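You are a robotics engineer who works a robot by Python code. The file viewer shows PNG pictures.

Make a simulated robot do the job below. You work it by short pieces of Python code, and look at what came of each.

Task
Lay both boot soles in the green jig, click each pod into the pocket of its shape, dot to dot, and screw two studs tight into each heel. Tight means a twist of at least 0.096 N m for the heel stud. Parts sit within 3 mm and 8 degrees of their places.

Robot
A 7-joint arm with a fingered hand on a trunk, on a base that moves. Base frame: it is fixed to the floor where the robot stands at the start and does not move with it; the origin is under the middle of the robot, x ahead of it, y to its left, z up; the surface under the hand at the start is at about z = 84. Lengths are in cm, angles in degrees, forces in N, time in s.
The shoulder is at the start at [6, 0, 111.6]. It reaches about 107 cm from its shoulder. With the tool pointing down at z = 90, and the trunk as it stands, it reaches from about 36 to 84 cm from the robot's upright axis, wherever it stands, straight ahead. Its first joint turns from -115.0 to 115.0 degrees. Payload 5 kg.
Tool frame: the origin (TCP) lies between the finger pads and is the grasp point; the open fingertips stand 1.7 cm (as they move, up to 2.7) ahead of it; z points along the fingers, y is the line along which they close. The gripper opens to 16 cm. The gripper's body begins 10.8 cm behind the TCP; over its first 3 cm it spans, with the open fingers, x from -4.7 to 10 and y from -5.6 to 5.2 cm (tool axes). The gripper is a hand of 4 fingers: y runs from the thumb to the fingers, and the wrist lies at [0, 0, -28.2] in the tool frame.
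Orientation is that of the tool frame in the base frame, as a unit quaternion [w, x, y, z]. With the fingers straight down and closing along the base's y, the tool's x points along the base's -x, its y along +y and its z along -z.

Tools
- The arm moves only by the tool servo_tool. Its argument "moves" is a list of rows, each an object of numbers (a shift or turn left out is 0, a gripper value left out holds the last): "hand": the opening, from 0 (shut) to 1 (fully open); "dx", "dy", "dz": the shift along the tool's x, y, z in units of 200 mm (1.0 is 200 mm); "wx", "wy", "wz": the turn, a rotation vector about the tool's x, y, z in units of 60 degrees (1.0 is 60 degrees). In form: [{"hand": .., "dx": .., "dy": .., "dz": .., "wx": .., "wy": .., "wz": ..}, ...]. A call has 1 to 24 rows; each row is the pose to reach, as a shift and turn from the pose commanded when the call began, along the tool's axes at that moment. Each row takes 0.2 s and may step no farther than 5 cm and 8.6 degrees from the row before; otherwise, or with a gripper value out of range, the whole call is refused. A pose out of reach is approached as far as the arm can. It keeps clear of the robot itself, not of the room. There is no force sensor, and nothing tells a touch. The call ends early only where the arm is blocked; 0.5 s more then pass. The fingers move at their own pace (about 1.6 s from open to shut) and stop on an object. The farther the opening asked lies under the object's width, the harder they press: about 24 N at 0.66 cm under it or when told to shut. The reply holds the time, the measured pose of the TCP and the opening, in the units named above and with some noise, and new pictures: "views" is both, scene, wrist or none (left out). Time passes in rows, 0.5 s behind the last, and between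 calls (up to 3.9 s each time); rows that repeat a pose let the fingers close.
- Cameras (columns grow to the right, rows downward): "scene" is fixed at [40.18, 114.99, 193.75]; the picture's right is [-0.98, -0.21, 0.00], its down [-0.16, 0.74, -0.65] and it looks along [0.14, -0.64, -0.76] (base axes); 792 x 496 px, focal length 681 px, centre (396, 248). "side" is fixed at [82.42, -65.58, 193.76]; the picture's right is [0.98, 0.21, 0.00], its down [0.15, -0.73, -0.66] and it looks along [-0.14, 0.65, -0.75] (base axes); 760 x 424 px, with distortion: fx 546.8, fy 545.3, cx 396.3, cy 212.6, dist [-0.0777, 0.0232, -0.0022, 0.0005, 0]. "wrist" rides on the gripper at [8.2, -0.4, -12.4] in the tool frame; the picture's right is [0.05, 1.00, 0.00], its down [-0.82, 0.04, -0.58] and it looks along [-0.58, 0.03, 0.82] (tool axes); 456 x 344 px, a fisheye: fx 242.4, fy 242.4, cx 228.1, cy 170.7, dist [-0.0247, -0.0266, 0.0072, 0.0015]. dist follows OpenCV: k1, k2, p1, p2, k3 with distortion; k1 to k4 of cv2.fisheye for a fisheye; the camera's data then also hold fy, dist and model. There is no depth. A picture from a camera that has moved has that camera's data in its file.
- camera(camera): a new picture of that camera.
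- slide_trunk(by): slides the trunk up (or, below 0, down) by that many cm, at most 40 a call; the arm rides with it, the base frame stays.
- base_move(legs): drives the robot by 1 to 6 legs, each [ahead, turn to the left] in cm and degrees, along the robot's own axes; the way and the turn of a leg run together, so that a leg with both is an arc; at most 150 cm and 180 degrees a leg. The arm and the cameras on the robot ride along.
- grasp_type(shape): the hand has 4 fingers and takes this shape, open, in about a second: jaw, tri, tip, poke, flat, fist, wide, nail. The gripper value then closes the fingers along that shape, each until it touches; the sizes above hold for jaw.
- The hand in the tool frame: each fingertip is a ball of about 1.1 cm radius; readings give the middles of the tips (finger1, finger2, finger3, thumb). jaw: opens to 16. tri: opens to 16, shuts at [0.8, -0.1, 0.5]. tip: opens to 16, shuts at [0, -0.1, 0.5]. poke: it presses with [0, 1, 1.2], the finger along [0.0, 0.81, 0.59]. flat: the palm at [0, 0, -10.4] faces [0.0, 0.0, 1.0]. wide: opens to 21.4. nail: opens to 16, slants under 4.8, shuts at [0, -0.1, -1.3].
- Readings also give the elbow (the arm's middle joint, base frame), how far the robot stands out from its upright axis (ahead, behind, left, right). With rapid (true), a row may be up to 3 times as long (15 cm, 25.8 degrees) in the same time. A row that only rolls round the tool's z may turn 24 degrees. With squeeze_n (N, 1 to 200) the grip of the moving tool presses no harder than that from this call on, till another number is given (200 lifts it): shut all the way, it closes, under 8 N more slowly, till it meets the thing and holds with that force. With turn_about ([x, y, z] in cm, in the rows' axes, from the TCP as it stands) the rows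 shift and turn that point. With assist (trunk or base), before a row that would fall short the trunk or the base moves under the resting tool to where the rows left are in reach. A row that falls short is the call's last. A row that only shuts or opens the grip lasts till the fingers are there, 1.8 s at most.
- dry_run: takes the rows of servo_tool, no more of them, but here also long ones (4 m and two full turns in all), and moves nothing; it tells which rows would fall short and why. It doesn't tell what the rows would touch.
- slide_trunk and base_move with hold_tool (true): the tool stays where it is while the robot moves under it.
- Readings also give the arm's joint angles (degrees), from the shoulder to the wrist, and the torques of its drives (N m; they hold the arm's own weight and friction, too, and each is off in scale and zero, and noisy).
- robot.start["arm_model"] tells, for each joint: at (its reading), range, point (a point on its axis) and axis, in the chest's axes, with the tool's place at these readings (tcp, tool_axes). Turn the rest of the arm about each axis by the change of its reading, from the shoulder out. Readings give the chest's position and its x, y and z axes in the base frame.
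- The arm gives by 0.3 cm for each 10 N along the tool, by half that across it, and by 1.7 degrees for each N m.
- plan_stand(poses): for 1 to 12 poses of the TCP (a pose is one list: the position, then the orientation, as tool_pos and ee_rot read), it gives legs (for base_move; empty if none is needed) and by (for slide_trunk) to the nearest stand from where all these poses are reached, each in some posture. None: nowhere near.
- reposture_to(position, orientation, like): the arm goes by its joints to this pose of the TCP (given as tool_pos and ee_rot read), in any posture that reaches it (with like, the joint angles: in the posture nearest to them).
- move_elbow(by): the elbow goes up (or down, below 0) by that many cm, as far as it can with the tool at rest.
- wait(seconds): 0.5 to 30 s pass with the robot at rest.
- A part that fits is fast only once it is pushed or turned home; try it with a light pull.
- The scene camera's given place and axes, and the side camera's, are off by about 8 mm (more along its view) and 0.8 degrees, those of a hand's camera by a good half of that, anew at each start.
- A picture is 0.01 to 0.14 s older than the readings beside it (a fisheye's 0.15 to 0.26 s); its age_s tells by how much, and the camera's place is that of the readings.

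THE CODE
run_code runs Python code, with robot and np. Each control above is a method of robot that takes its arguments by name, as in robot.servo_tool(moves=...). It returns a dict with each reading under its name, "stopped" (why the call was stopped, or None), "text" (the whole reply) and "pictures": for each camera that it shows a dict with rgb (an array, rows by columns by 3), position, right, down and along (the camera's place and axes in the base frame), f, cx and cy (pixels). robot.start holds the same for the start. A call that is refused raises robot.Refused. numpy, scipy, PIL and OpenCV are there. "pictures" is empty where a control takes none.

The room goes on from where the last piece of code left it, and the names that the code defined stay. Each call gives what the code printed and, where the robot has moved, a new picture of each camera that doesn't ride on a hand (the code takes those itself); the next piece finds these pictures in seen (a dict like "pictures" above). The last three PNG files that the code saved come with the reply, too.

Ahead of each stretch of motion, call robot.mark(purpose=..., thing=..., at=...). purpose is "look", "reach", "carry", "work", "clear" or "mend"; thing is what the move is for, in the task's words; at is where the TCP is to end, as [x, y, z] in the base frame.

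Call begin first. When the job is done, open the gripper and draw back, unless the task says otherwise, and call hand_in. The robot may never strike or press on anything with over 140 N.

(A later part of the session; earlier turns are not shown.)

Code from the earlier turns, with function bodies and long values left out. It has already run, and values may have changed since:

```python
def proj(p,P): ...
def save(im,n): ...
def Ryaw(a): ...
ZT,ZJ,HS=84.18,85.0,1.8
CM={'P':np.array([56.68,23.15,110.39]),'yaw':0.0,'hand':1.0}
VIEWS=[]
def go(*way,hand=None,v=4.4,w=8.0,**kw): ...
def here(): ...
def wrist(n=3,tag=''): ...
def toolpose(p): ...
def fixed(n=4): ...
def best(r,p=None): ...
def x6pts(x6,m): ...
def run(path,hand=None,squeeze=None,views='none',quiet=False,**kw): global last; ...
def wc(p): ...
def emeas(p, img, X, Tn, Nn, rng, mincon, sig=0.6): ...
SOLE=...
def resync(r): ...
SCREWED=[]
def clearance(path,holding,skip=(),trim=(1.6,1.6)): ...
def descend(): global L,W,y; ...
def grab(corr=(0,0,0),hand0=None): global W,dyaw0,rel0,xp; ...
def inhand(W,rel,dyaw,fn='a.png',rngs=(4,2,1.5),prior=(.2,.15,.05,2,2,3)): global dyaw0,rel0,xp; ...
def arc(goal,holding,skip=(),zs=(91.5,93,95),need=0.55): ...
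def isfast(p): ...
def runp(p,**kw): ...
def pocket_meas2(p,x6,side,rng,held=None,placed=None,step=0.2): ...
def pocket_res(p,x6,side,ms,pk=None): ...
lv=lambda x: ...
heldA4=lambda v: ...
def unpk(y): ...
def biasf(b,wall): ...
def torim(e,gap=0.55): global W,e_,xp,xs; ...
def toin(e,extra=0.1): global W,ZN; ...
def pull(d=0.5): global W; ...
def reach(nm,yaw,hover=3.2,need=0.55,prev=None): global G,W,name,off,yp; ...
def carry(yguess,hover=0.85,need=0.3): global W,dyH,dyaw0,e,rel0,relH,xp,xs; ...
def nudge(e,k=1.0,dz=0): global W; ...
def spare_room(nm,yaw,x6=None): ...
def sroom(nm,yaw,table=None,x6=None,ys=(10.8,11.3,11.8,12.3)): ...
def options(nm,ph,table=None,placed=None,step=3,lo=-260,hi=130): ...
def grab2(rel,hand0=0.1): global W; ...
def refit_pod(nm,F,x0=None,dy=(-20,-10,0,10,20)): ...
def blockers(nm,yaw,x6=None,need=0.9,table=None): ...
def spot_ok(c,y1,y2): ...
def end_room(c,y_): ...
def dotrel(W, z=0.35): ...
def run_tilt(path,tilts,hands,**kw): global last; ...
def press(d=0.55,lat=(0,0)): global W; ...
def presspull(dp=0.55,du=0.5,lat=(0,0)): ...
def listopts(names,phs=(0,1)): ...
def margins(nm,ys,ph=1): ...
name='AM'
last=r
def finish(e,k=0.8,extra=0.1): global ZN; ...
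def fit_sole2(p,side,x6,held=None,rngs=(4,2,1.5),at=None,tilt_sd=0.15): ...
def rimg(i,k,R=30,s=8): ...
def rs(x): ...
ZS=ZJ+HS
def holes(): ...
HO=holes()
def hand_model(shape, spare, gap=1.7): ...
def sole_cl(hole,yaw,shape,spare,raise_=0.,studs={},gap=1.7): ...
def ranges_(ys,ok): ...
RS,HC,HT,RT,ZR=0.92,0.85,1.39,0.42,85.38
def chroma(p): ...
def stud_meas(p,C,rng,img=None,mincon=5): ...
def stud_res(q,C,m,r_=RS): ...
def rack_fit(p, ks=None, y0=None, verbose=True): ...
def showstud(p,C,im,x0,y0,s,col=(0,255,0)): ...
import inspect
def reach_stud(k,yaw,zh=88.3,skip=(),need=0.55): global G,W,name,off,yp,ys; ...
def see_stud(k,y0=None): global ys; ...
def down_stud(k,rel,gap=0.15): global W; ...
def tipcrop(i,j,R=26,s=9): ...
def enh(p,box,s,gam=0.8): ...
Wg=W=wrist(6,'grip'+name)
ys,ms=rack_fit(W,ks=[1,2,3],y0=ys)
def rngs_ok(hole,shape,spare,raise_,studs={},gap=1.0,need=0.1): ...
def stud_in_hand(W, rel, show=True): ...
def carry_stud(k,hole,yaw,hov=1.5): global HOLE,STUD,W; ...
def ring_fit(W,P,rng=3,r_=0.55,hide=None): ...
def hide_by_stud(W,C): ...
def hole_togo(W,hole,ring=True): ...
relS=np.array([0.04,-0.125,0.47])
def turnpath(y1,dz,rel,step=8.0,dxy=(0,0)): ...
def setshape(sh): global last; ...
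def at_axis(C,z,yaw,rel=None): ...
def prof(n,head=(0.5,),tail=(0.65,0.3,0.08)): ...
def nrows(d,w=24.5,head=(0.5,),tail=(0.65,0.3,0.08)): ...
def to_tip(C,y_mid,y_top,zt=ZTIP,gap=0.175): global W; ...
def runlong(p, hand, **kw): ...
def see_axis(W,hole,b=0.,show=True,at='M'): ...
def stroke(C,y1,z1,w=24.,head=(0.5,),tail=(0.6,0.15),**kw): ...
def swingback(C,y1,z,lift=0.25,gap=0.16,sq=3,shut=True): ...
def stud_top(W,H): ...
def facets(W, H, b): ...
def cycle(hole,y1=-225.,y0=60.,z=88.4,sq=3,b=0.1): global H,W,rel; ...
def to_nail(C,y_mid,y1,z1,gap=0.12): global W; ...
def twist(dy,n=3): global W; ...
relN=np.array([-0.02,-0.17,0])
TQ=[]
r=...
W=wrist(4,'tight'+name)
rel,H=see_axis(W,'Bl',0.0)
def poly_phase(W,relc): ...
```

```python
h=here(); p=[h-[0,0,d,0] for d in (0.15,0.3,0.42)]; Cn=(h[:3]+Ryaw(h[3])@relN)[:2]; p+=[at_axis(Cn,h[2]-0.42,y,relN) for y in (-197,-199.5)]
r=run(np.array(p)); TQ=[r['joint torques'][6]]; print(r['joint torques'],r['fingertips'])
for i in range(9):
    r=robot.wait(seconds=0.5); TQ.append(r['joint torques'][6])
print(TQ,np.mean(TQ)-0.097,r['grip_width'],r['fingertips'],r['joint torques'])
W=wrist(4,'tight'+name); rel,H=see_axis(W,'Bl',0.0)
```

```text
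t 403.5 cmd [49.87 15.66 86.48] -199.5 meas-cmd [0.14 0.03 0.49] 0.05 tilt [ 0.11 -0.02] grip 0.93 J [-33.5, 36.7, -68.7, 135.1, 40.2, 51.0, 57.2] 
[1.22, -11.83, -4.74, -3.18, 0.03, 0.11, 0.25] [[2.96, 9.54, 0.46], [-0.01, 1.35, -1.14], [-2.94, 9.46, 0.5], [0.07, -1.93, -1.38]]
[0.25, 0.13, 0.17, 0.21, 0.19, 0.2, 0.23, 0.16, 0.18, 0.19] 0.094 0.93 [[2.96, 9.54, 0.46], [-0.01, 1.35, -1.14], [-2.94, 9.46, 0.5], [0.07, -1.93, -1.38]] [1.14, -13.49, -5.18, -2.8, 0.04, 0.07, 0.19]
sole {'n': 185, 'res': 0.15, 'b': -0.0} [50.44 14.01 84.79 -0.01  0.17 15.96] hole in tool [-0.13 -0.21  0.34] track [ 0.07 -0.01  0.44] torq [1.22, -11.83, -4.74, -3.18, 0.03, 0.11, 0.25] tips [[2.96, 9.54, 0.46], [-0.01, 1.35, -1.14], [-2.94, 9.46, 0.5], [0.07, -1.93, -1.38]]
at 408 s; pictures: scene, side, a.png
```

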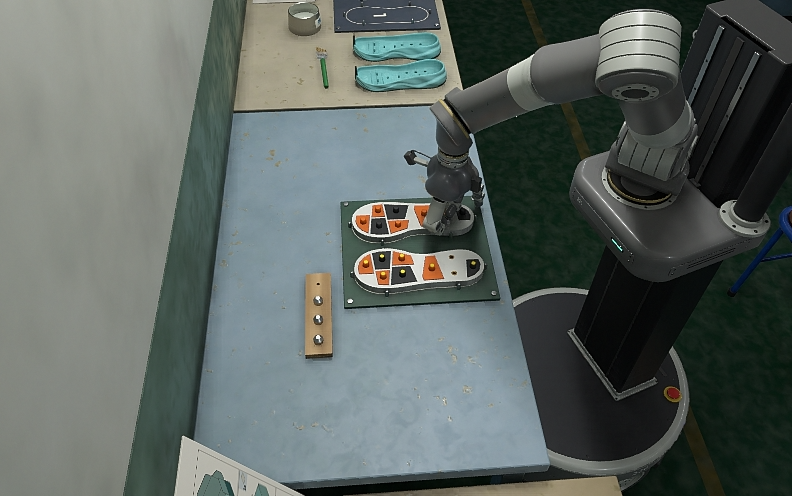

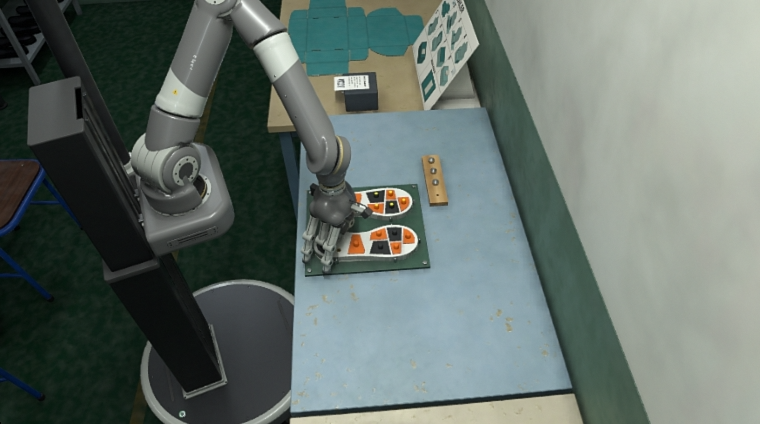

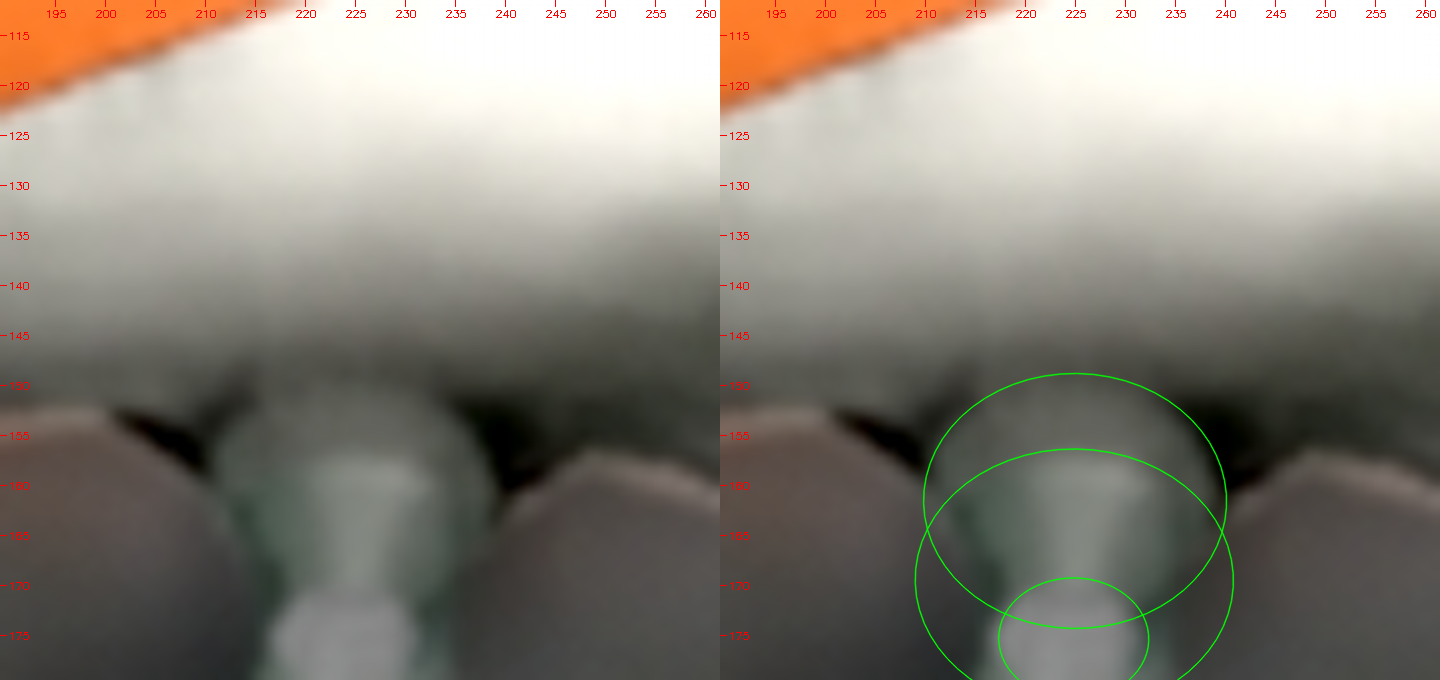

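```python
h=here(); Cn=(h[:3]+np.r_[(best(last,W)-CM['P'])[:2]*0.5,0]+Ryaw(h[3])@np.r_[rel[:2],0])[:2]; print(Cn); relN=np.array([0.0,-0.16,0])
p=[h+[0,0,0.3,0],h+[0,0,0.42,0]]+[at_axis(Cn,86.9,y,relN) for y in (-194,-181,-166,-155,-150)]; p+=[p[-1]]*14
r=runp(np.array(p),hand=[0]+[0.115]*6+[0]*14,squeeze=200); W=wrist(4,'nailgrip'+name); rel,H=see_axis(W,'Bl',0.0)
```

```text
[49.86 15.9 ]
t 412.7 cmd [49.94 15.76 86.9 ] -150.0 meas-cmd [ 0.2  -0.03 -0.01] 0.13 tilt [ 0.28 -0.16] grip 0.77 J [-24.8, 27.1, -57.1, 135.0, 29.4, 42.1, 21.6] 
sole {'n': 208, 'res': 0.14, 'b': 0.05} [50.36 13.92 84.7   0.08  0.05 16.43] hole in tool [-0.05 -0.16  0.44] track [ 0.08 -0.05  0.07] torq [1.32, -15.14, -4.82, -5.91, 0.22, -0.05, 0.11] tips [[2.95, 10.58, 0.05], [-0.01, 1.42, -1.05], [-2.99, 9.77, 0.27], [-0.01, -1.93, -1.29]]
at 413 s; pictures: scene, side, a.png
```

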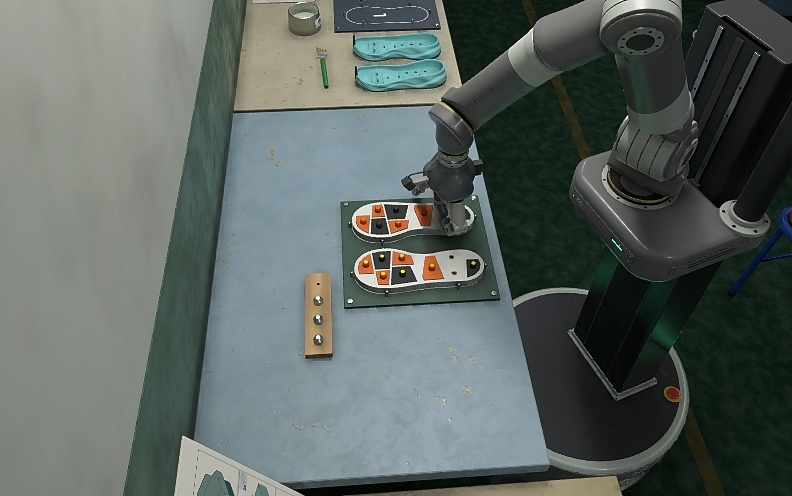

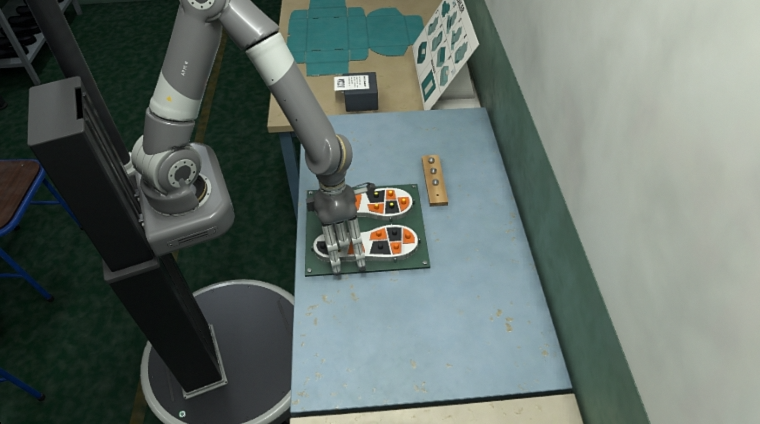

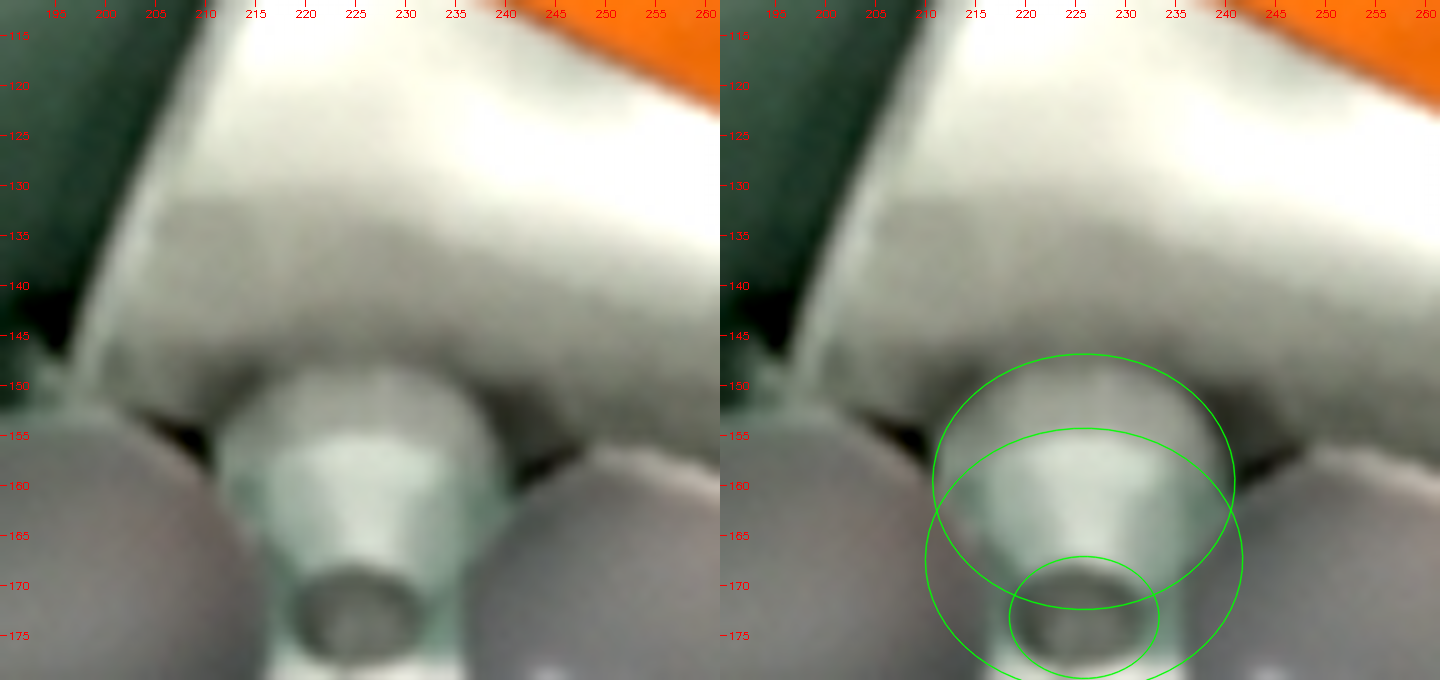

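```python
ims=[]; TQ=[]
r=run(turnpath(-165.,-0.7,relN,step=3.01)); print(r['joint torques'],r['fingertips']); TQ.append(r['joint torques'][6])
W=wrist(4,'press'+name); rel,H=see_axis(W,'Bl',0.0)
if rel[2]>0.12:
    for i in range(3):
        r=twist(-10,n=2); TQ.append(r['joint torques'][6])
        if TQ[-1]>0.45: break
    for i in range(6):
        r=robot.wait(seconds=0.5); TQ.append(r['joint torques'][6])
    print(TQ,np.mean(TQ[1:])-0.097,r['grip_width'],r['fingertips'],r['joint torques'])
    W=wrist(4,'tight'+name); rel,H=see_axis(W,'Bl',0.0)
```

```text
t 414.2 cmd [49.9  15.74 86.2 ] -165.0 meas-cmd [0.32 0.14 0.7 ] 0.4 tilt [0.45 0.06] grip 1.01 J [-27.1, 29.7, -60.0, 134.8, 33.1, 43.9, 32.3] 
[-1.37, -11.65, 0.18, -1.32, 0.53, 1.06, 0.39] [[2.99, 9.94, 0.34], [-0.02, 1.46, -1.16], [-3.07, 9.54, 0.44], [0.08, -1.79, -1.44]]
sole {'n': 160, 'res': 0.13, 'b': 0.01} [50.24 13.75 84.81  0.01 -0.02 15.88] hole in tool [-0.19 -0.12  0.26] track [0.19 0.02 0.74] torq [-1.37, -11.65, 0.18, -1.32, 0.53, 1.06, 0.39] tips [[2.99, 9.94, 0.34], [-0.02, 1.46, -1.16], [-3.07, 9.54, 0.44], [0.08, -1.79, -1.44]]
yaw -175.0 J7 torque 0.4 [0.05, -11.69, -1.16, -1.42, 0.33, 1.33, 0.4] grip 1.08 [[3.0, 9.52, 0.52], [-0.06, 1.55, -1.23], [-3.07, 9.54, 0.44], [0.08, -1.79, -1.44]] [0.22 0.   0.71]
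yaw -185.0 J7 torque 0.4 [0.05, -11.77, -2.46, -1.53, 0.33, 0.79, 0.4] grip 1.08 [[3.0, 9.52, 0.52], [-0.04, 1.57, -1.23], [-3.07, 9.54, 0.44], [0.08, -1.79, -1.44]] [ 0.22 -0.03  0.71]
yaw -195.0 J7 torque 0.41 [0.24, -11.93, -2.35, 0.39, 0.0, 0.95, 0.41] grip 1.07 [[3.0, 9.52, 0.52], [0.01, 1.5, -1.27], [-3.07, 9.54, 0.44], [0.08, -1.79, -1.44]] [0.23 0.08 0.66]
[0.39, 0.4, 0.4, 0.41, 0.33, 0.35, 0.29, 0.33, 0.27, 0.24] 0.2385555555555556 1.07 [[3.0, 9.52, 0.52], [0.01, 1.5, -1.27], [-3.07, 9.54, 0.44], [0.08, -1.79, -1.44]] [0.84, -11.61, -2.43, -1.02, 0.02, 0.75, 0.24]
sole {'n': 168, 'res': 0.12, 'b': -0.03} [50.24 14.06 84.81 -0.04  0.22 16.1 ] hole in tool [-0.2  -0.1   0.19] track [0.14 0.08 0.67] torq [0.24, -11.93, -2.35, 0.39, 0.0, 0.95, 0.41] tips [[3.0, 9.52, 0.52], [0.01, 1.5, -1.27], [-3.07, 9.54, 0.44], [0.08, -1.79, -1.44]]
at 420 s; pictures: scene, side, a.png
```

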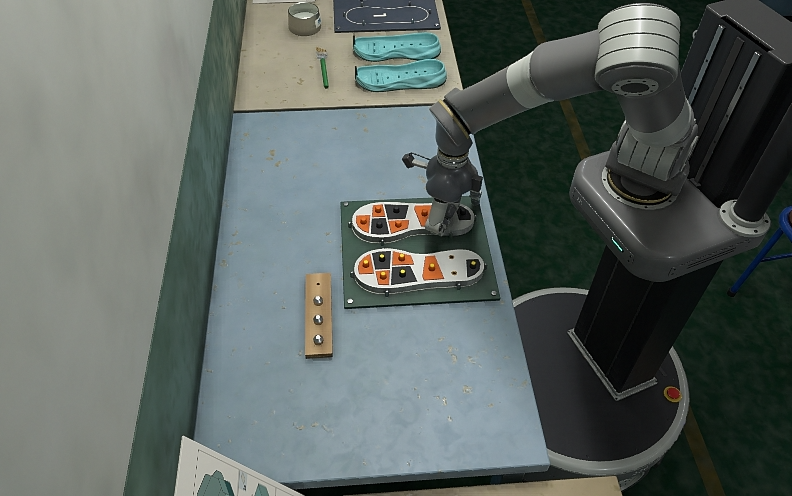

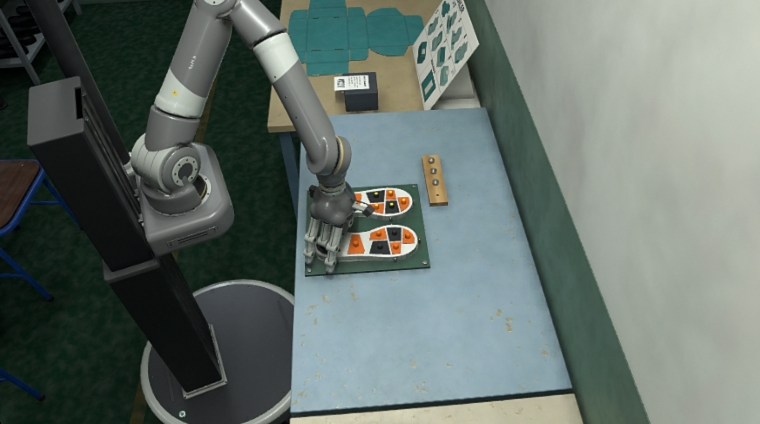

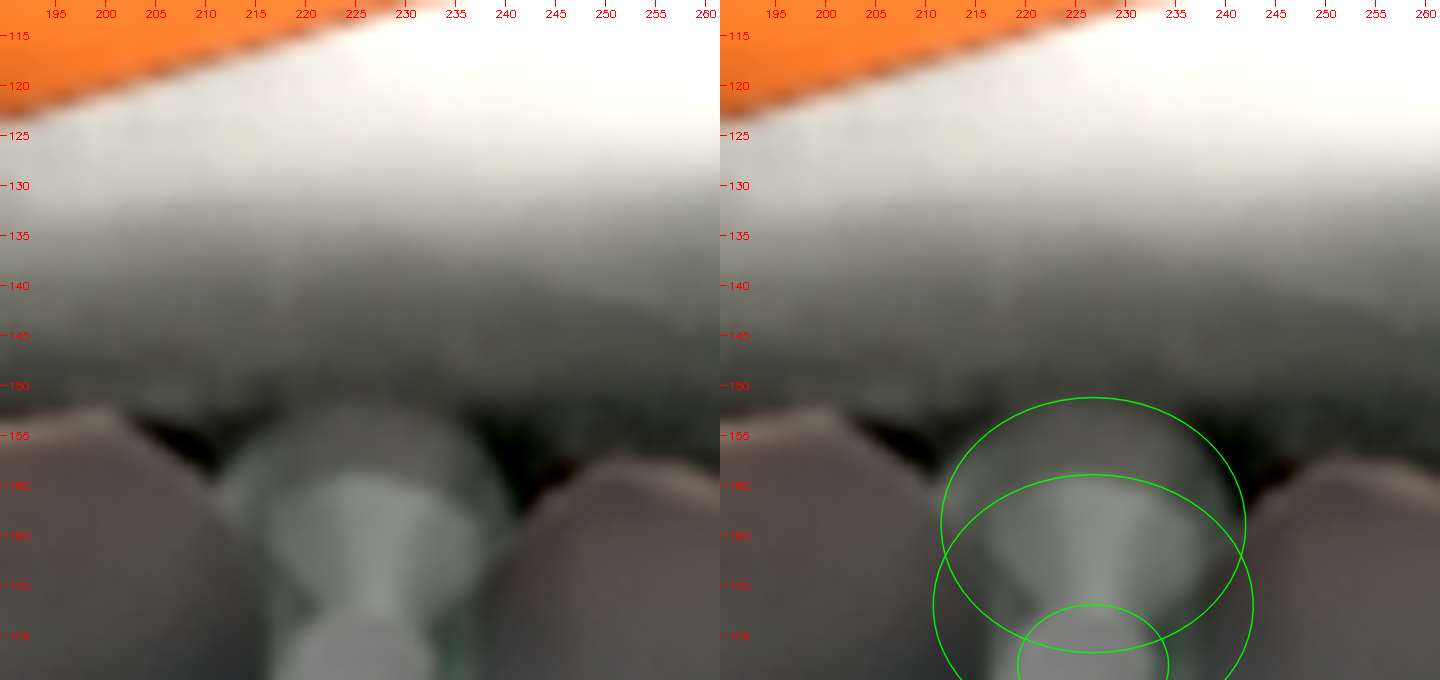

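```python
WR={'Al':(-260,110),'Ar':(-260,110),'Bl':(-260,100),'Br':(-260,100)}
for hole,st in (('Br',{'Bl':0}),('Ar',{}),('Al',{'Ar':0}),('Al',{}),('Ar',{'Al':0})):
    print(hole,st,'start',rngs_ok(hole,'nail','down',0.85,st,1.0),'open',rngs_ok(hole,'nail','up',0.45,st,1.9),'final',rngs_ok(hole,'nail','full',0.22,st,1.1))
    for ra,gap,sp in ((0.15,1.3,'half'),(0.3,1.1,'half'),(0.45,1.4,'half'),(1.4,2.2,'up'),(0.2,2.2,'up')):
        print('    tip',ra,gap,sp,rngs_ok(hole,'tip',sp,ra,st,gap),min((round(float(sole_cl(hole,y,'tip',sp,ra,st,gap)[0]),2),y) for y in range(-240,90,4)))
```

```text
Br {'Bl': 0} start [(-260, -179), (-149, -113), (-14, -2), (28, 31), (46, 100)] open [(-218, -188), (-140, -116), (-41, -5), (40, 67)] final [(-218, -191), (-137, -119), (-8, -8), (46, 64)]
    tip 0.15 1.3 half [(-260, 100)] (0.37, 88)
    tip 0.3 1.1 half [(-260, 100)] (0.52, -36)
    tip 0.45 1.4 half [(-260, 100)] (0.51, -164)
    tip 1.4 2.2 up [(-260, 100)] (0.83, -92)
    tip 0.2 2.2 up [(-260, -176), (-152, -101), (-83, 82), (94, 100)] (0.04, -164)
Ar {} start [(-260, -218), (-8, 109)] open [(-260, -236), (-203, -203), (-185, -176), (-149, -137), (-92, -92), (-83, -65), (-56, -50), (-29, 55), (85, 109)] final [(-260, -236), (-2, 55), (88, 109)]
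    tip 0.15 1.3 half [(-260, 109)] (0.39, -36)
    tip 0.3 1.1 half [(-260, 109)] (0.53, -36)
    tip 0.45 1.4 half [(-260, 109)] (0.68, -36)
    tip 1.4 2.2 up [(-260, 109)] (1.45, -112)
    tip 0.2 2.2 up [(-260, 109)] (0.6, -192)
Al {'Ar': 0} start [(-260, -191), (-179, -173), (-146, -131), (-35, 1), (34, 109)] open [(-215, -185), (-140, -107), (-32, -8), (43, 70)] final [(-212, -191), (-140, -137), (-29, -11), (43, 67)]
    tip 0.15 1.3 half [(-260, 109)] (0.38, 16)
    tip 0.3 1.1 half [(-260, 109)] (0.54, 16)
    tip 0.45 1.4 half [(-260, 109)] (0.51, 16)
    tip 1.4 2.2 up [(-260, 109)] (0.86, 16)
    tip 0.2 2.2 up [(-260, 4), (28, 109)] (0.04, 16)
Al {} start [(-260, -191), (-179, -158), (-146, -131), (-35, 109)] open [(-215, -107), (-32, 70)] final [(-212, -191), (-182, -155), (-146, -137), (-29, 67)]
    tip 0.15 1.3 half [(-260, 109)] (0.41, -80)
    tip 0.3 1.1 half [(-260, 109)] (0.56, -80)
    tip 0.45 1.4 half [(-260, 109)] (0.67, -236)
    tip 1.4 2.2 up [(-260, 109)] (0.94, -56)
    tip 0.2 2.2 up [(-260, 109)] (0.21, -56)
Ar {'Al': 0} start [(-260, -218), (-8, 7), (28, 109)] open [(-260, -236), (-203, -203), (-137, -137), (-92, -92), (-83, -65), (-56, -50), (-29, -5), (40, 55), (85, 109)] final [(-260, -236), (40, 55), (88, 109)]
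    tip 0.15 1.3 half [(-260, 109)] (0.38, -164)
    tip 0.3 1.1 half [(-260, 109)] (0.53, -36)
    tip 0.45 1.4 half [(-260, 109)] (0.51, -164)
    tip 1.4 2.2 up [(-260, 109)] (0.86, -164)
    tip 0.2 2.2 up [(-260, -176), (-152, 109)] (0.04, -164)
at 420 s; pictures: none, as the robot has not moved
```

```python
def let_go(up=0.75):
    robot.mark(purpose='clear',thing='heel stud',at=list(CM['P']+[0,0,4]))
    h=here()+[0,0,up,0]; return run([here()+[0,0,up*0.7,0],h,h],hand=[0,0.125,0.125],quiet=True,squeeze=5)
OS=0.125
def next_stud(k,yaw,up=0.75):
    let_go(up); SCREWED.append(HO[HOLE][:2].copy()); reach_stud(k,yaw,zh=87.9)
    return see_stud(k,ys)
rel=next_stud(1,-125.)
```

```text
path rows 13 clearance (-0.02, 'stud', [49.8, 15.7, 87.0, -195.0])
Traceback (most recent call last):
  File "code256", line 8, in <module>
    rel=next_stud(1,-125.)
  File "code256", line 6, in next_stud
    let_go(up); SCREWED.append(HO[HOLE][:2].copy()); reach_stud(k,yaw,zh=87.9)
                                                     ~~~~~~~~~~^^^^^^^^^^^^^^^
  File "code206", line 7, in reach_stud
    assert cl[0]>0.3 and drypath(p)
           ^^^^^^^^^^^^^^^^^^^^^^^^
AssertionError
at 421 s; pictures: scene, side
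```

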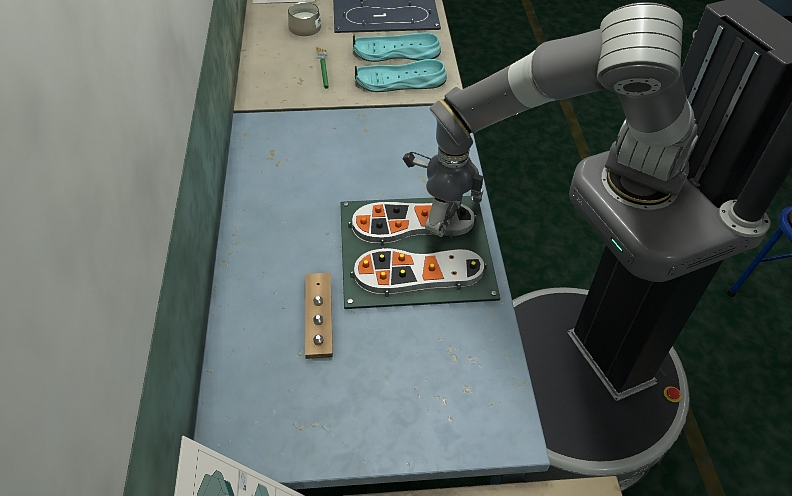

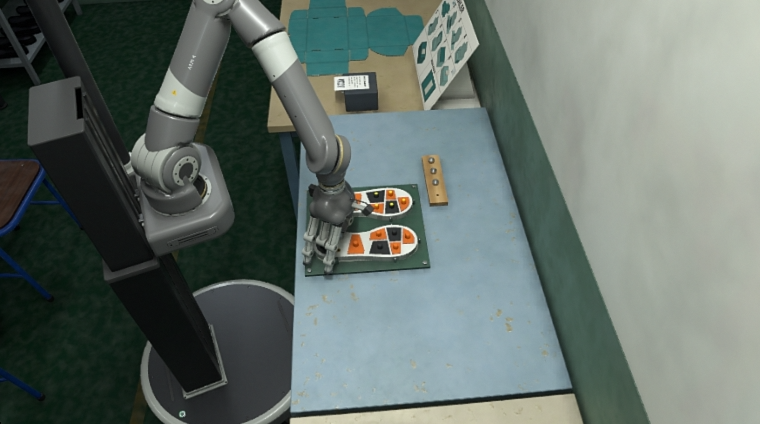

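```python
srcm=inspect.getsource(clearance).replace("        for n,xy,r_,top in cyl:\n","        for n,xy,r_,top in cyl:\n            if n=='stud' and np.linalg.norm(q[:2]-xy)<0.45: continue\n").replace("0.85,87.2)","0.9,86.7)").replace("0.85,ZJ+HS+1.7","0.9,ZJ+HS+1.4"); exec(srcm)
print(last['grip_width'],last['fingertips'])
reach_stud(1,-125.,zh=87.9,skip=['BH']); rel=see_stud(1,ys)
```

```text
1.77 [[3.07, 10.55, 0.1], [-0.01, 2.07, -1.2], [-3.06, 10.62, -0.11], [0.01, -2.31, -1.36]]
path rows 13 clearance (1.85, 'stud', [50.6, 16.7, 89.7, -192.4])
t 423.7 cmd [70.65 40.95 87.9 ] -125.0 meas-cmd [-0.11 -0.07 -0.12] -0.23 tilt [0.1  0.05] grip 2.01 J [-17.6, 53.7, -41.4, 78.7, 17.2, 72.2, 21.2] 
rack [(1, 60, 0.48), (2, 60, 0.46), (3, 60, 0.25)] [ 0.01  0.02  0.02 -0.04] sd [0.02 0.01 0.03]
stud in tool [ 0.1  -0.13  2.8 ] tp [  70.61   40.89   87.94 -125.2 ] best [70.61 40.94 87.92] [[2.94, 12.36, -1.49], [-0.01, 2.07, -1.2], [-3.02, 12.49, -1.44], [-0.02, -2.36, -1.42]]
rack [(1, 60, 0.48), (2, 60, 0.47), (3, 60, 0.25)] [ 0.01  0.02  0.02 -0.03] sd [0.02 0.01 0.03]
stud in tool [ 0.1  -0.13  2.8 ] track [-0.04 -0.01  0.02] J2 -33.53 [-0.01, 2.07, -1.2] [-0.02, -2.36, -1.42]
at 424 s; pictures: scene, side, b.png, a.png
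```

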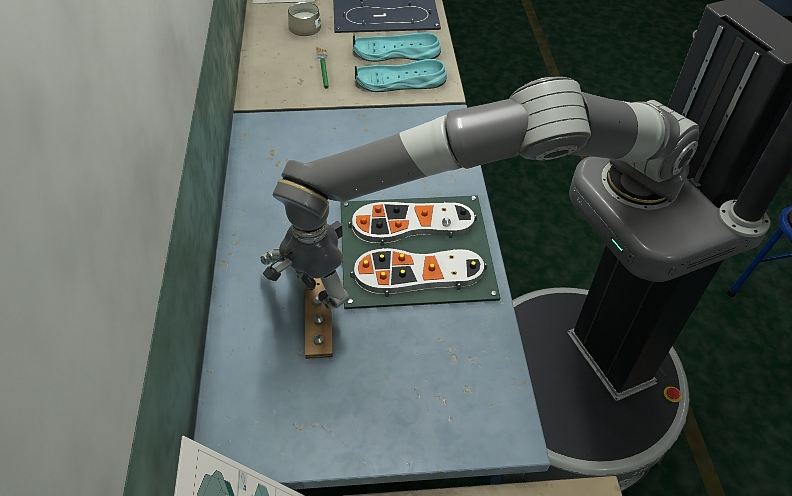

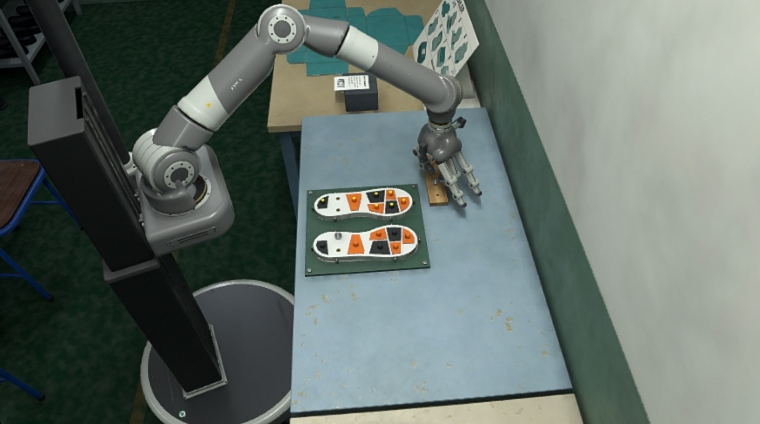

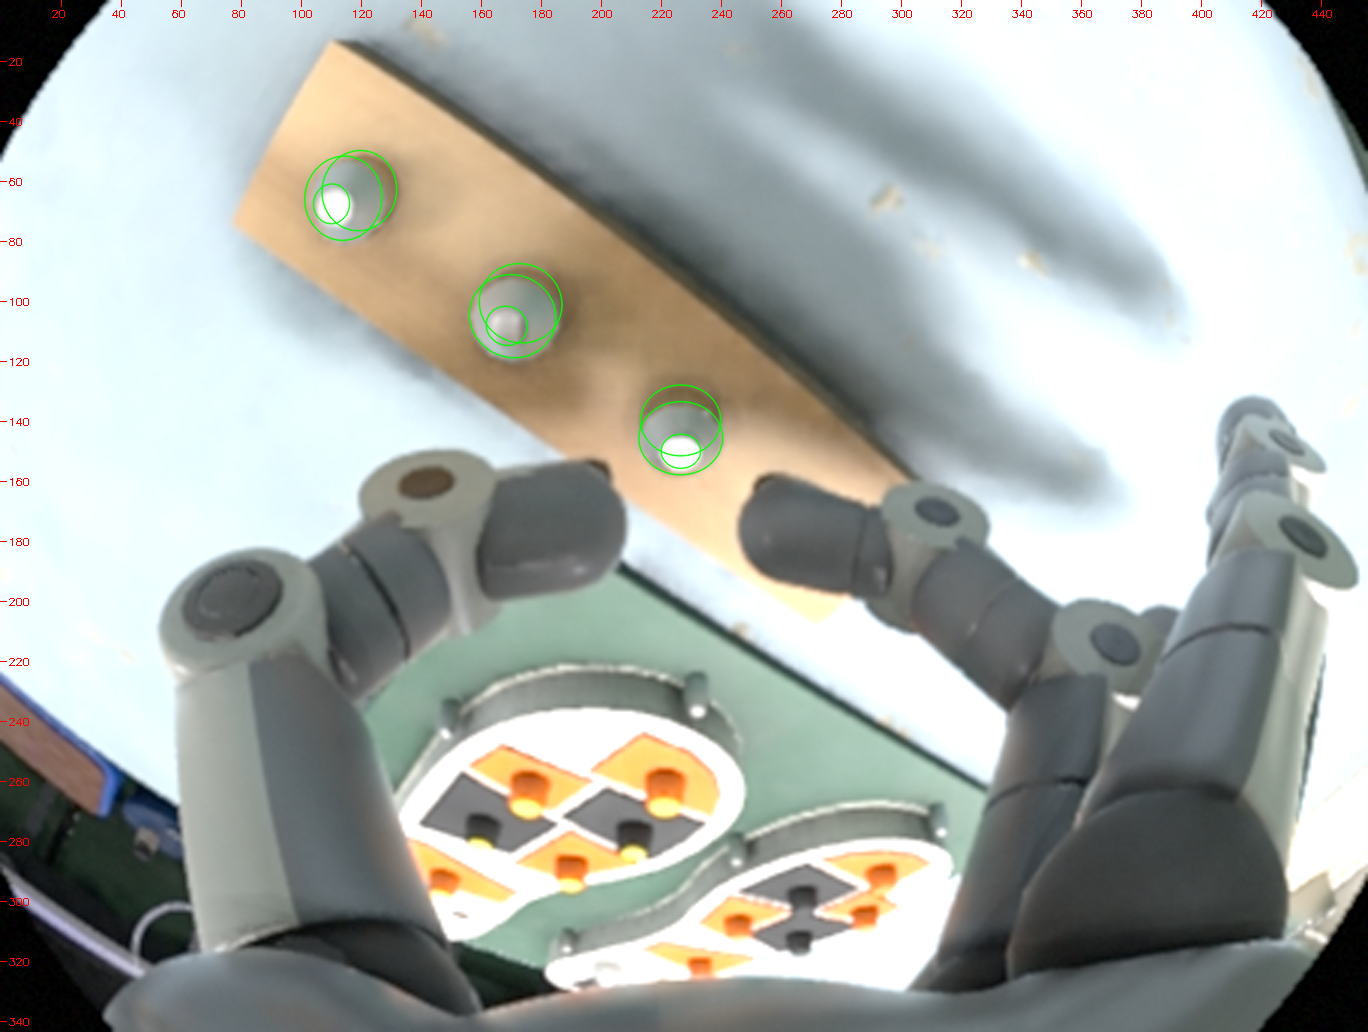

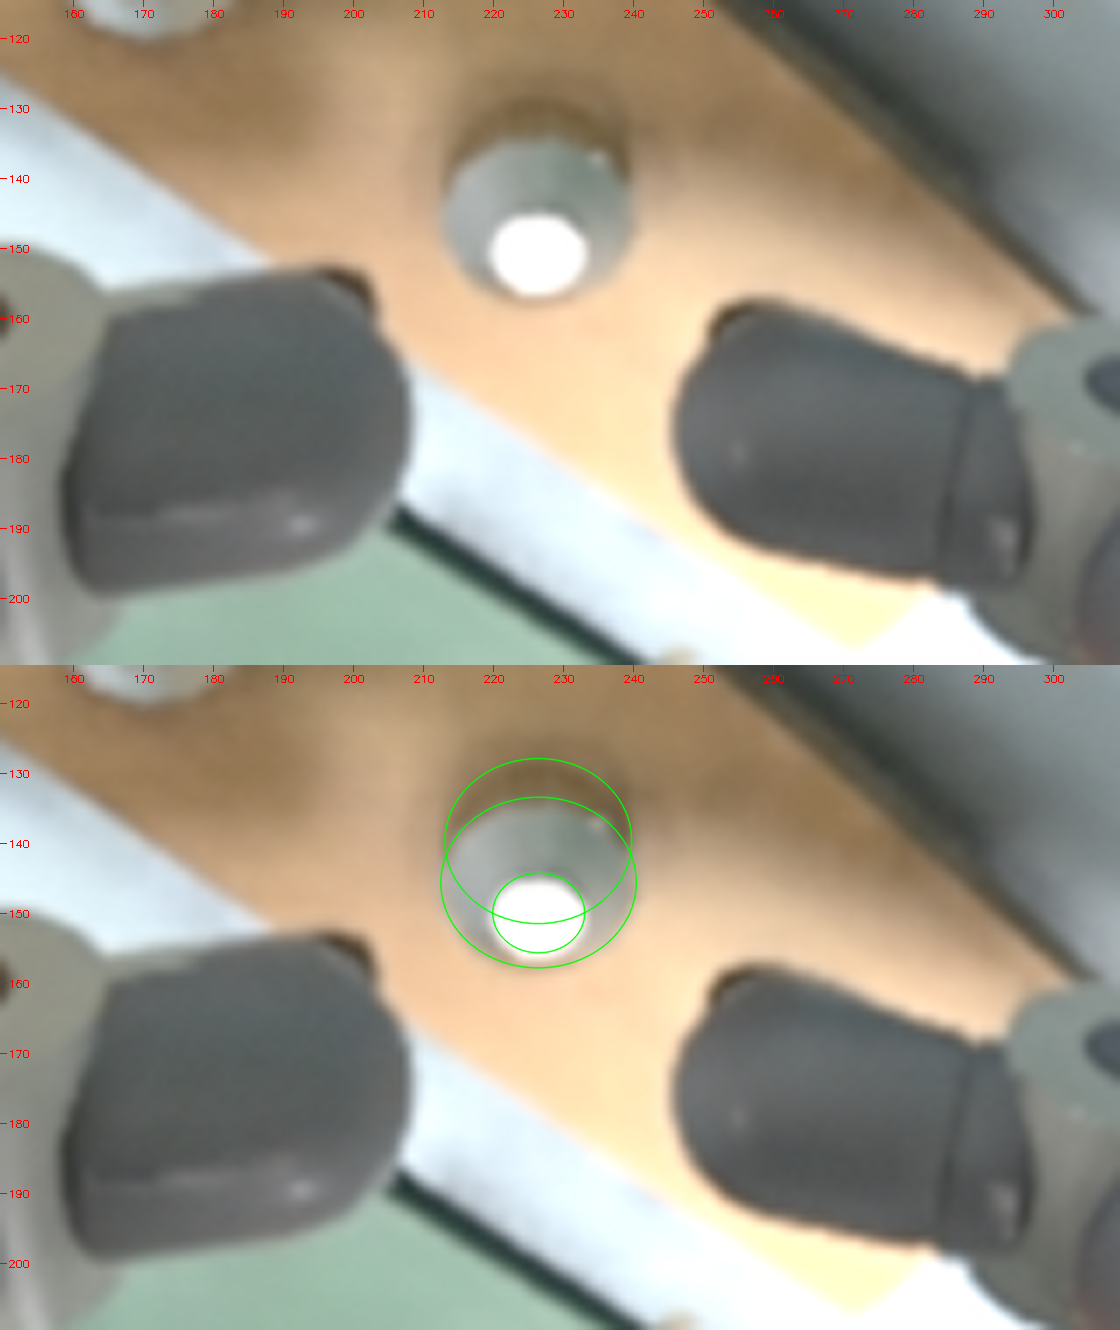

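```python
def down_stud(k,rel,z=85.71):
    global W
    h=here(); t=h+np.r_[Ryaw(h[3])@[rel[0]+0.0,rel[1]+0.12,0],0]; t[2]=z
    go(t+[0,0,1.0,0],t,v=1.1); W=wrist(4,'at'+name); return see_stud(k,ys+[0,0,0.15])
rel=down_stud(1,rel)
```

```text
t 425.0 cmd [70.7  41.04 85.71] -125.0 meas-cmd [ 0.06 -0.03  0.  ] -0.23 tilt [ 0.15 -0.05] grip 2.01 J [-17.1, 55.4, -40.5, 78.9, 18.9, 69.9, 21.6] 
rack [(1, 34, 0.61), (2, 58, 0.56), (3, 60, 0.27)] [-0.05  0.13  0.04 -0.09] sd [0.02 0.01 0.03]
stud in tool [-0.01 -0.14  0.57] track [0.01 0.01 0.05] J2 -32.94 [-0.01, 2.07, -1.2] [-0.02, -2.36, -1.42]
at 425 s; pictures: scene, side, a.png
```

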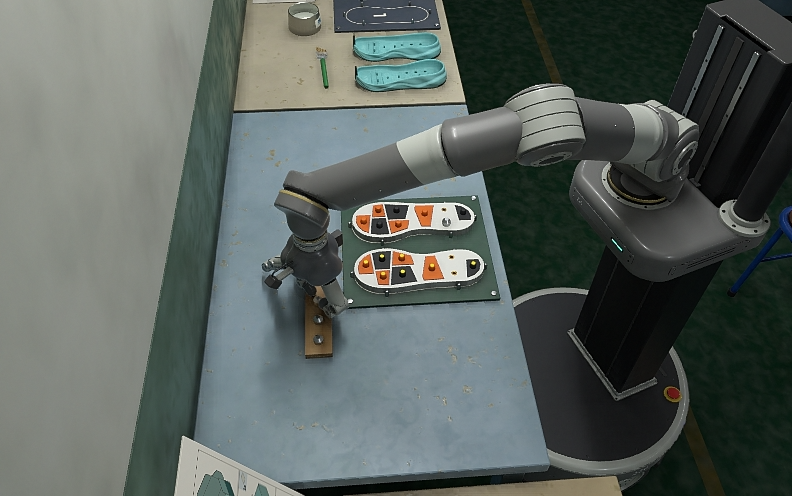

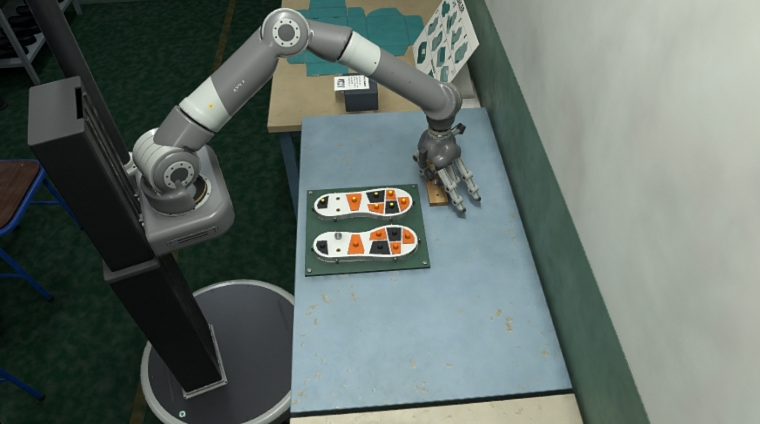

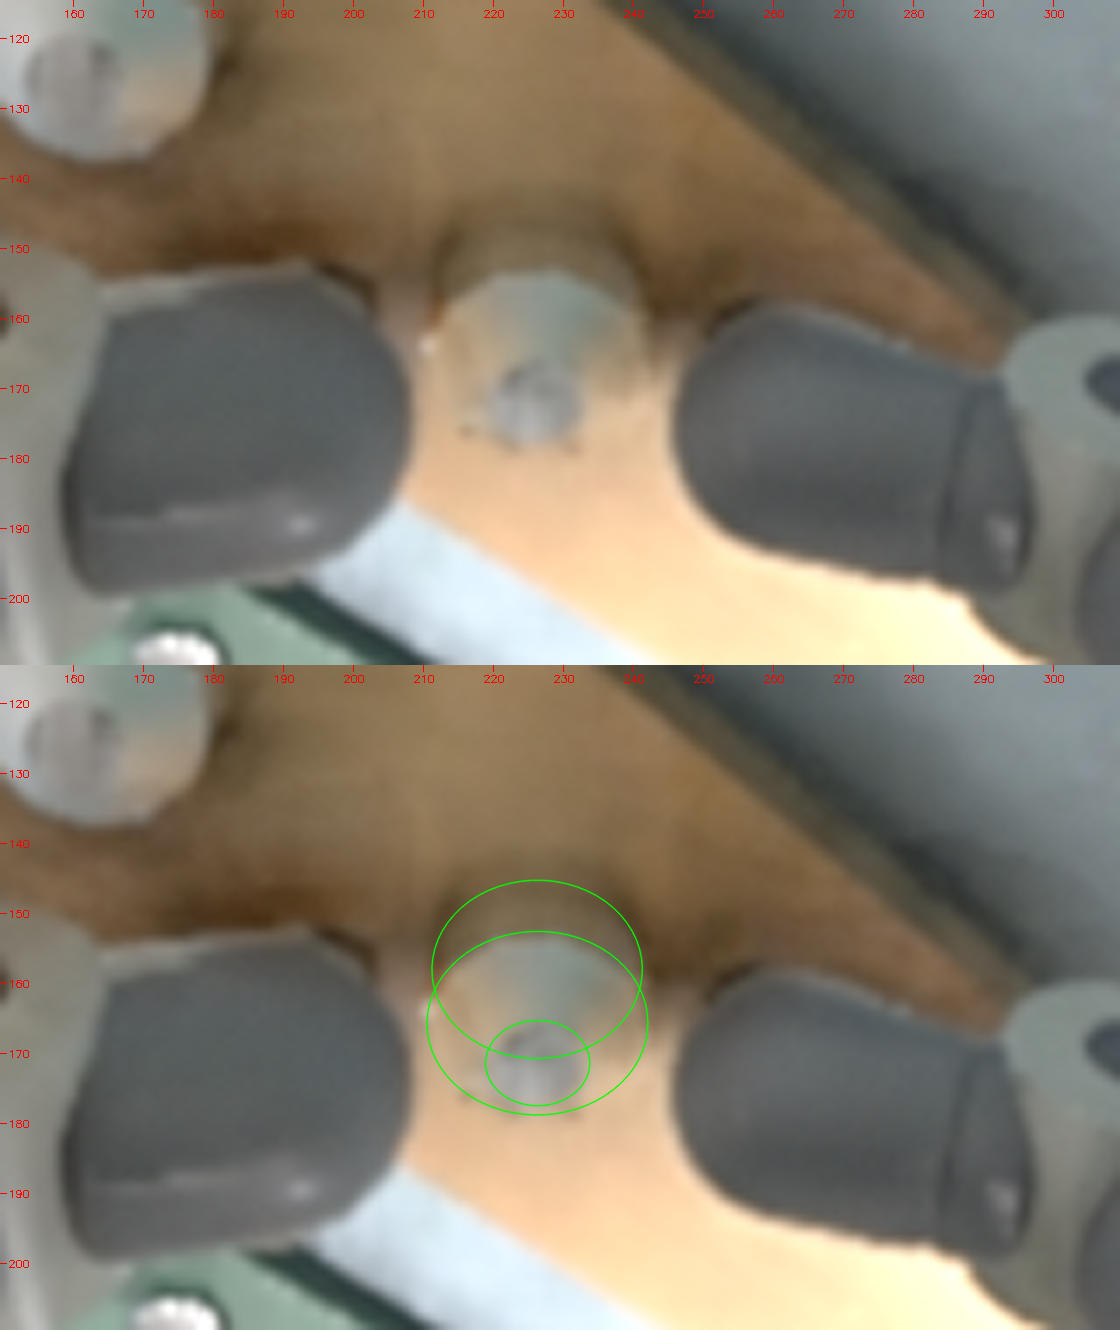

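```python
def grip_stud(hole,dz=0.05,dxy=(0,0)):
    global W,Wg,relS
    robot.mark(purpose='carry',thing='heel stud',at=list(HO[hole]+[0,0,0.95]))
    h=here()+np.r_[Ryaw(CM['yaw'])@[dxy[0],dxy[1],dz],0]; r=run([h]*5+[h+[0,0,0.25,0],h+[0,0,0.55,0]],hand=0,squeeze=5); print(r['fingertips'])
    W=wrist(5,'lift'+name); relS=stud_in_hand(W,[0.02,-0.13,0.47]); box=(195,135,260,190)
    a=enh(W,box,11); b=a.copy(); P,R=toolpose(W); showstud(wc(W),P+R@relS,b,box[0],box[1],11); save(np.hstack([a,b]),'a.png')
grip_stud('Br')
```

```text
t 427.3 cmd [70.7  41.04 86.21] -125.0 meas-cmd [0.03 0.07 0.13] -0.23 tilt [0.26 0.  ] grip 0.95 J [-17.3, 55.0, -40.6, 78.8, 18.5, 70.4, 21.7] 
[[2.99, 10.07, 0.16], [-0.01, 1.39, -1.16], [-3.0, 10.03, 0.12], [0.0, -1.95, -1.34]]
stud in hand [-0.07 -0.18  0.47] 16 0.13
at 427 s; pictures: scene, side, a.png
```

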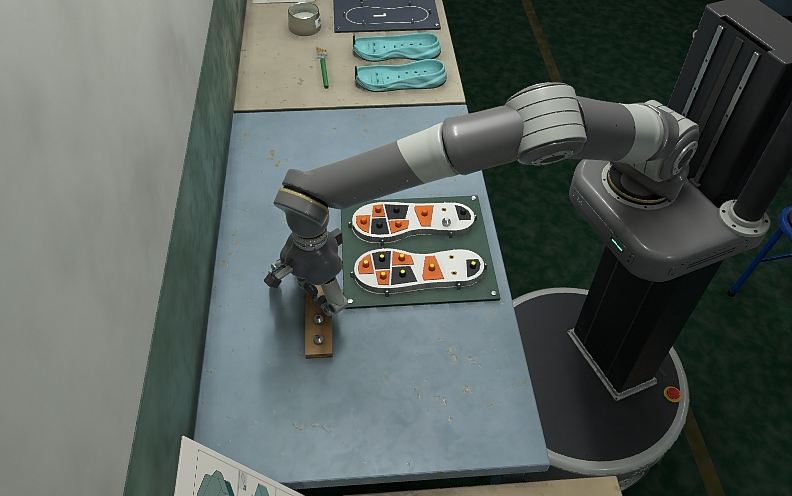

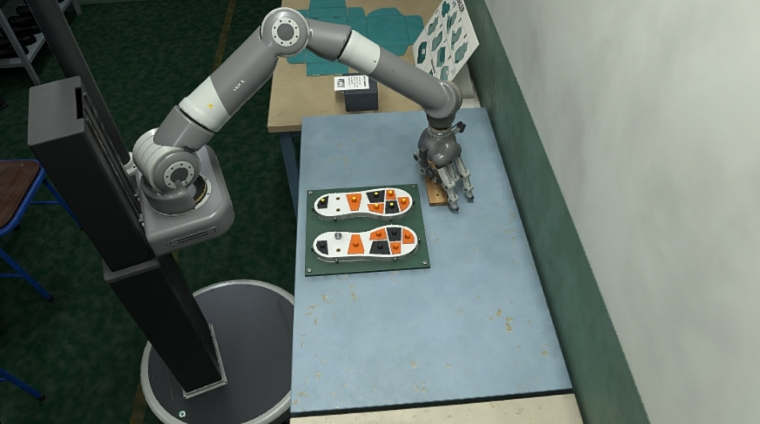

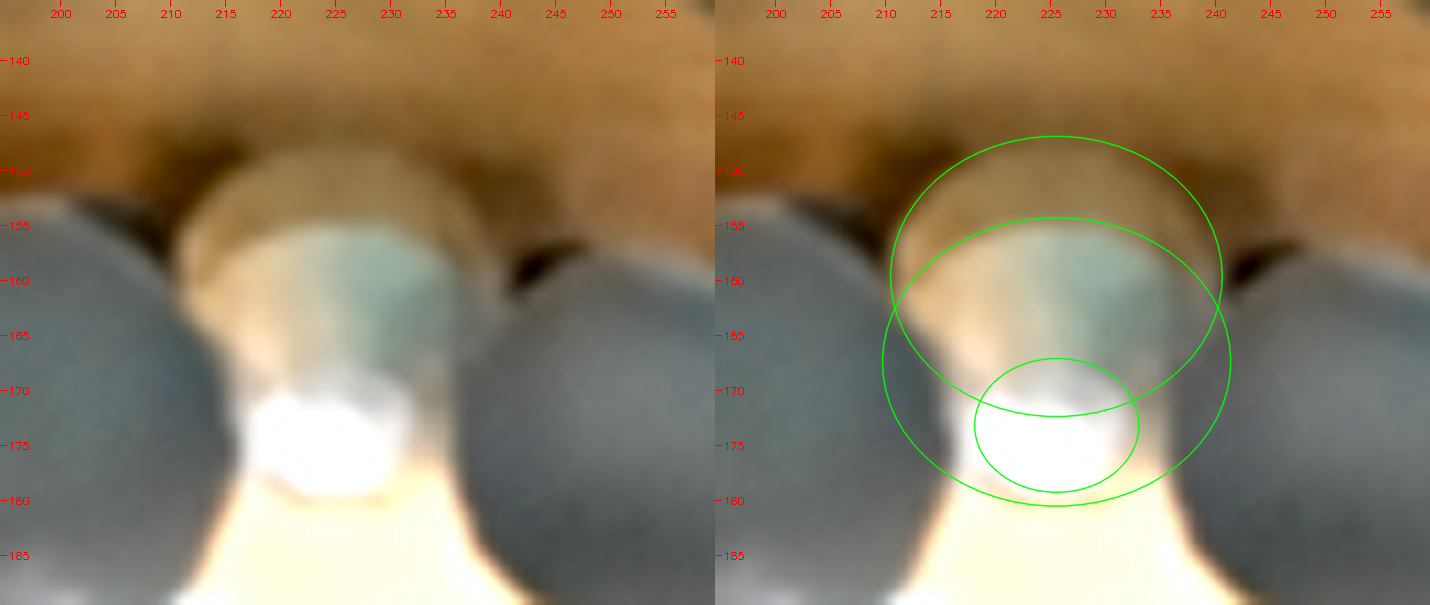

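```python
def refit_soles(sides='AB'):
    s2,d2=fixed(4)
    for side in sides:
        o=[fit_sole2(p,side,SOLE[side],at='M')[0] for p in (s2,d2)]; print(side,[x.round(2) for x in o]); m=np.mean(o,0)
        SOLE[side]=np.r_[m[:2],ZJ,0,0,m[5]]
        for k,v in (('l',2.09),('r',-2.09)): HO[side+k]=np.r_[x6pts(SOLE[side],[-0.02,v,HS])[:2],ZS]
    print(HO)
refit_soles()
relS=np.array([-0.02,-0.17,0.41])
r=carry_stud(1,'Br',-184.,hov=1.35); eS,eR=hole_togo(W,'Br')
```

```text
A [array([46.58, 26.88, 84.74, -0.04, -0.  , 16.74]), array([46.65, 26.66, 84.82,  0.09,  0.  , 16.67])]
B [array([50.41, 13.93, 84.71, -0.07, -0.01, 15.85]), array([50.47, 13.7 , 84.89,  0.11,  0.01, 15.76])]
{'Al': array([45.99, 28.77, 86.49]), 'Ar': array([47.19, 24.76, 86.49]), 'Bl': array([49.85, 15.82, 86.49]), 'Br': array([50.99, 11.8 , 86.49])}
path rows 13 clearance (0.6, 'BH', [51.0, 11.6, 88.2, -184.0])
t 430.7 cmd [51.   11.63 88.25] -184.0 meas-cmd [-0.13 -0.12 -0.11] -0.01 tilt [-0.11  0.23] grip 0.94 J [-24.6, 31.7, -65.9, 133.6, 33.0, 49.3, 42.2] 
sole {'n': 215, 'res': 0.14, 'b': -0.01} [50.26 13.79 84.61 -0.01  0.18 15.95] hole [50.82 11.78 86.41] to go [-0.03  0.24 -1.32] track [-0.09 -0.14 -0.07] J2 -15.58
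  ring [50.84 11.78 86.41] 26 0.08 bias 0.04
  by ring: to go [-0.01  0.24 -1.32] tool [-0.02 -0.24  1.32]
at 431 s; pictures: scene, side, a.png
```

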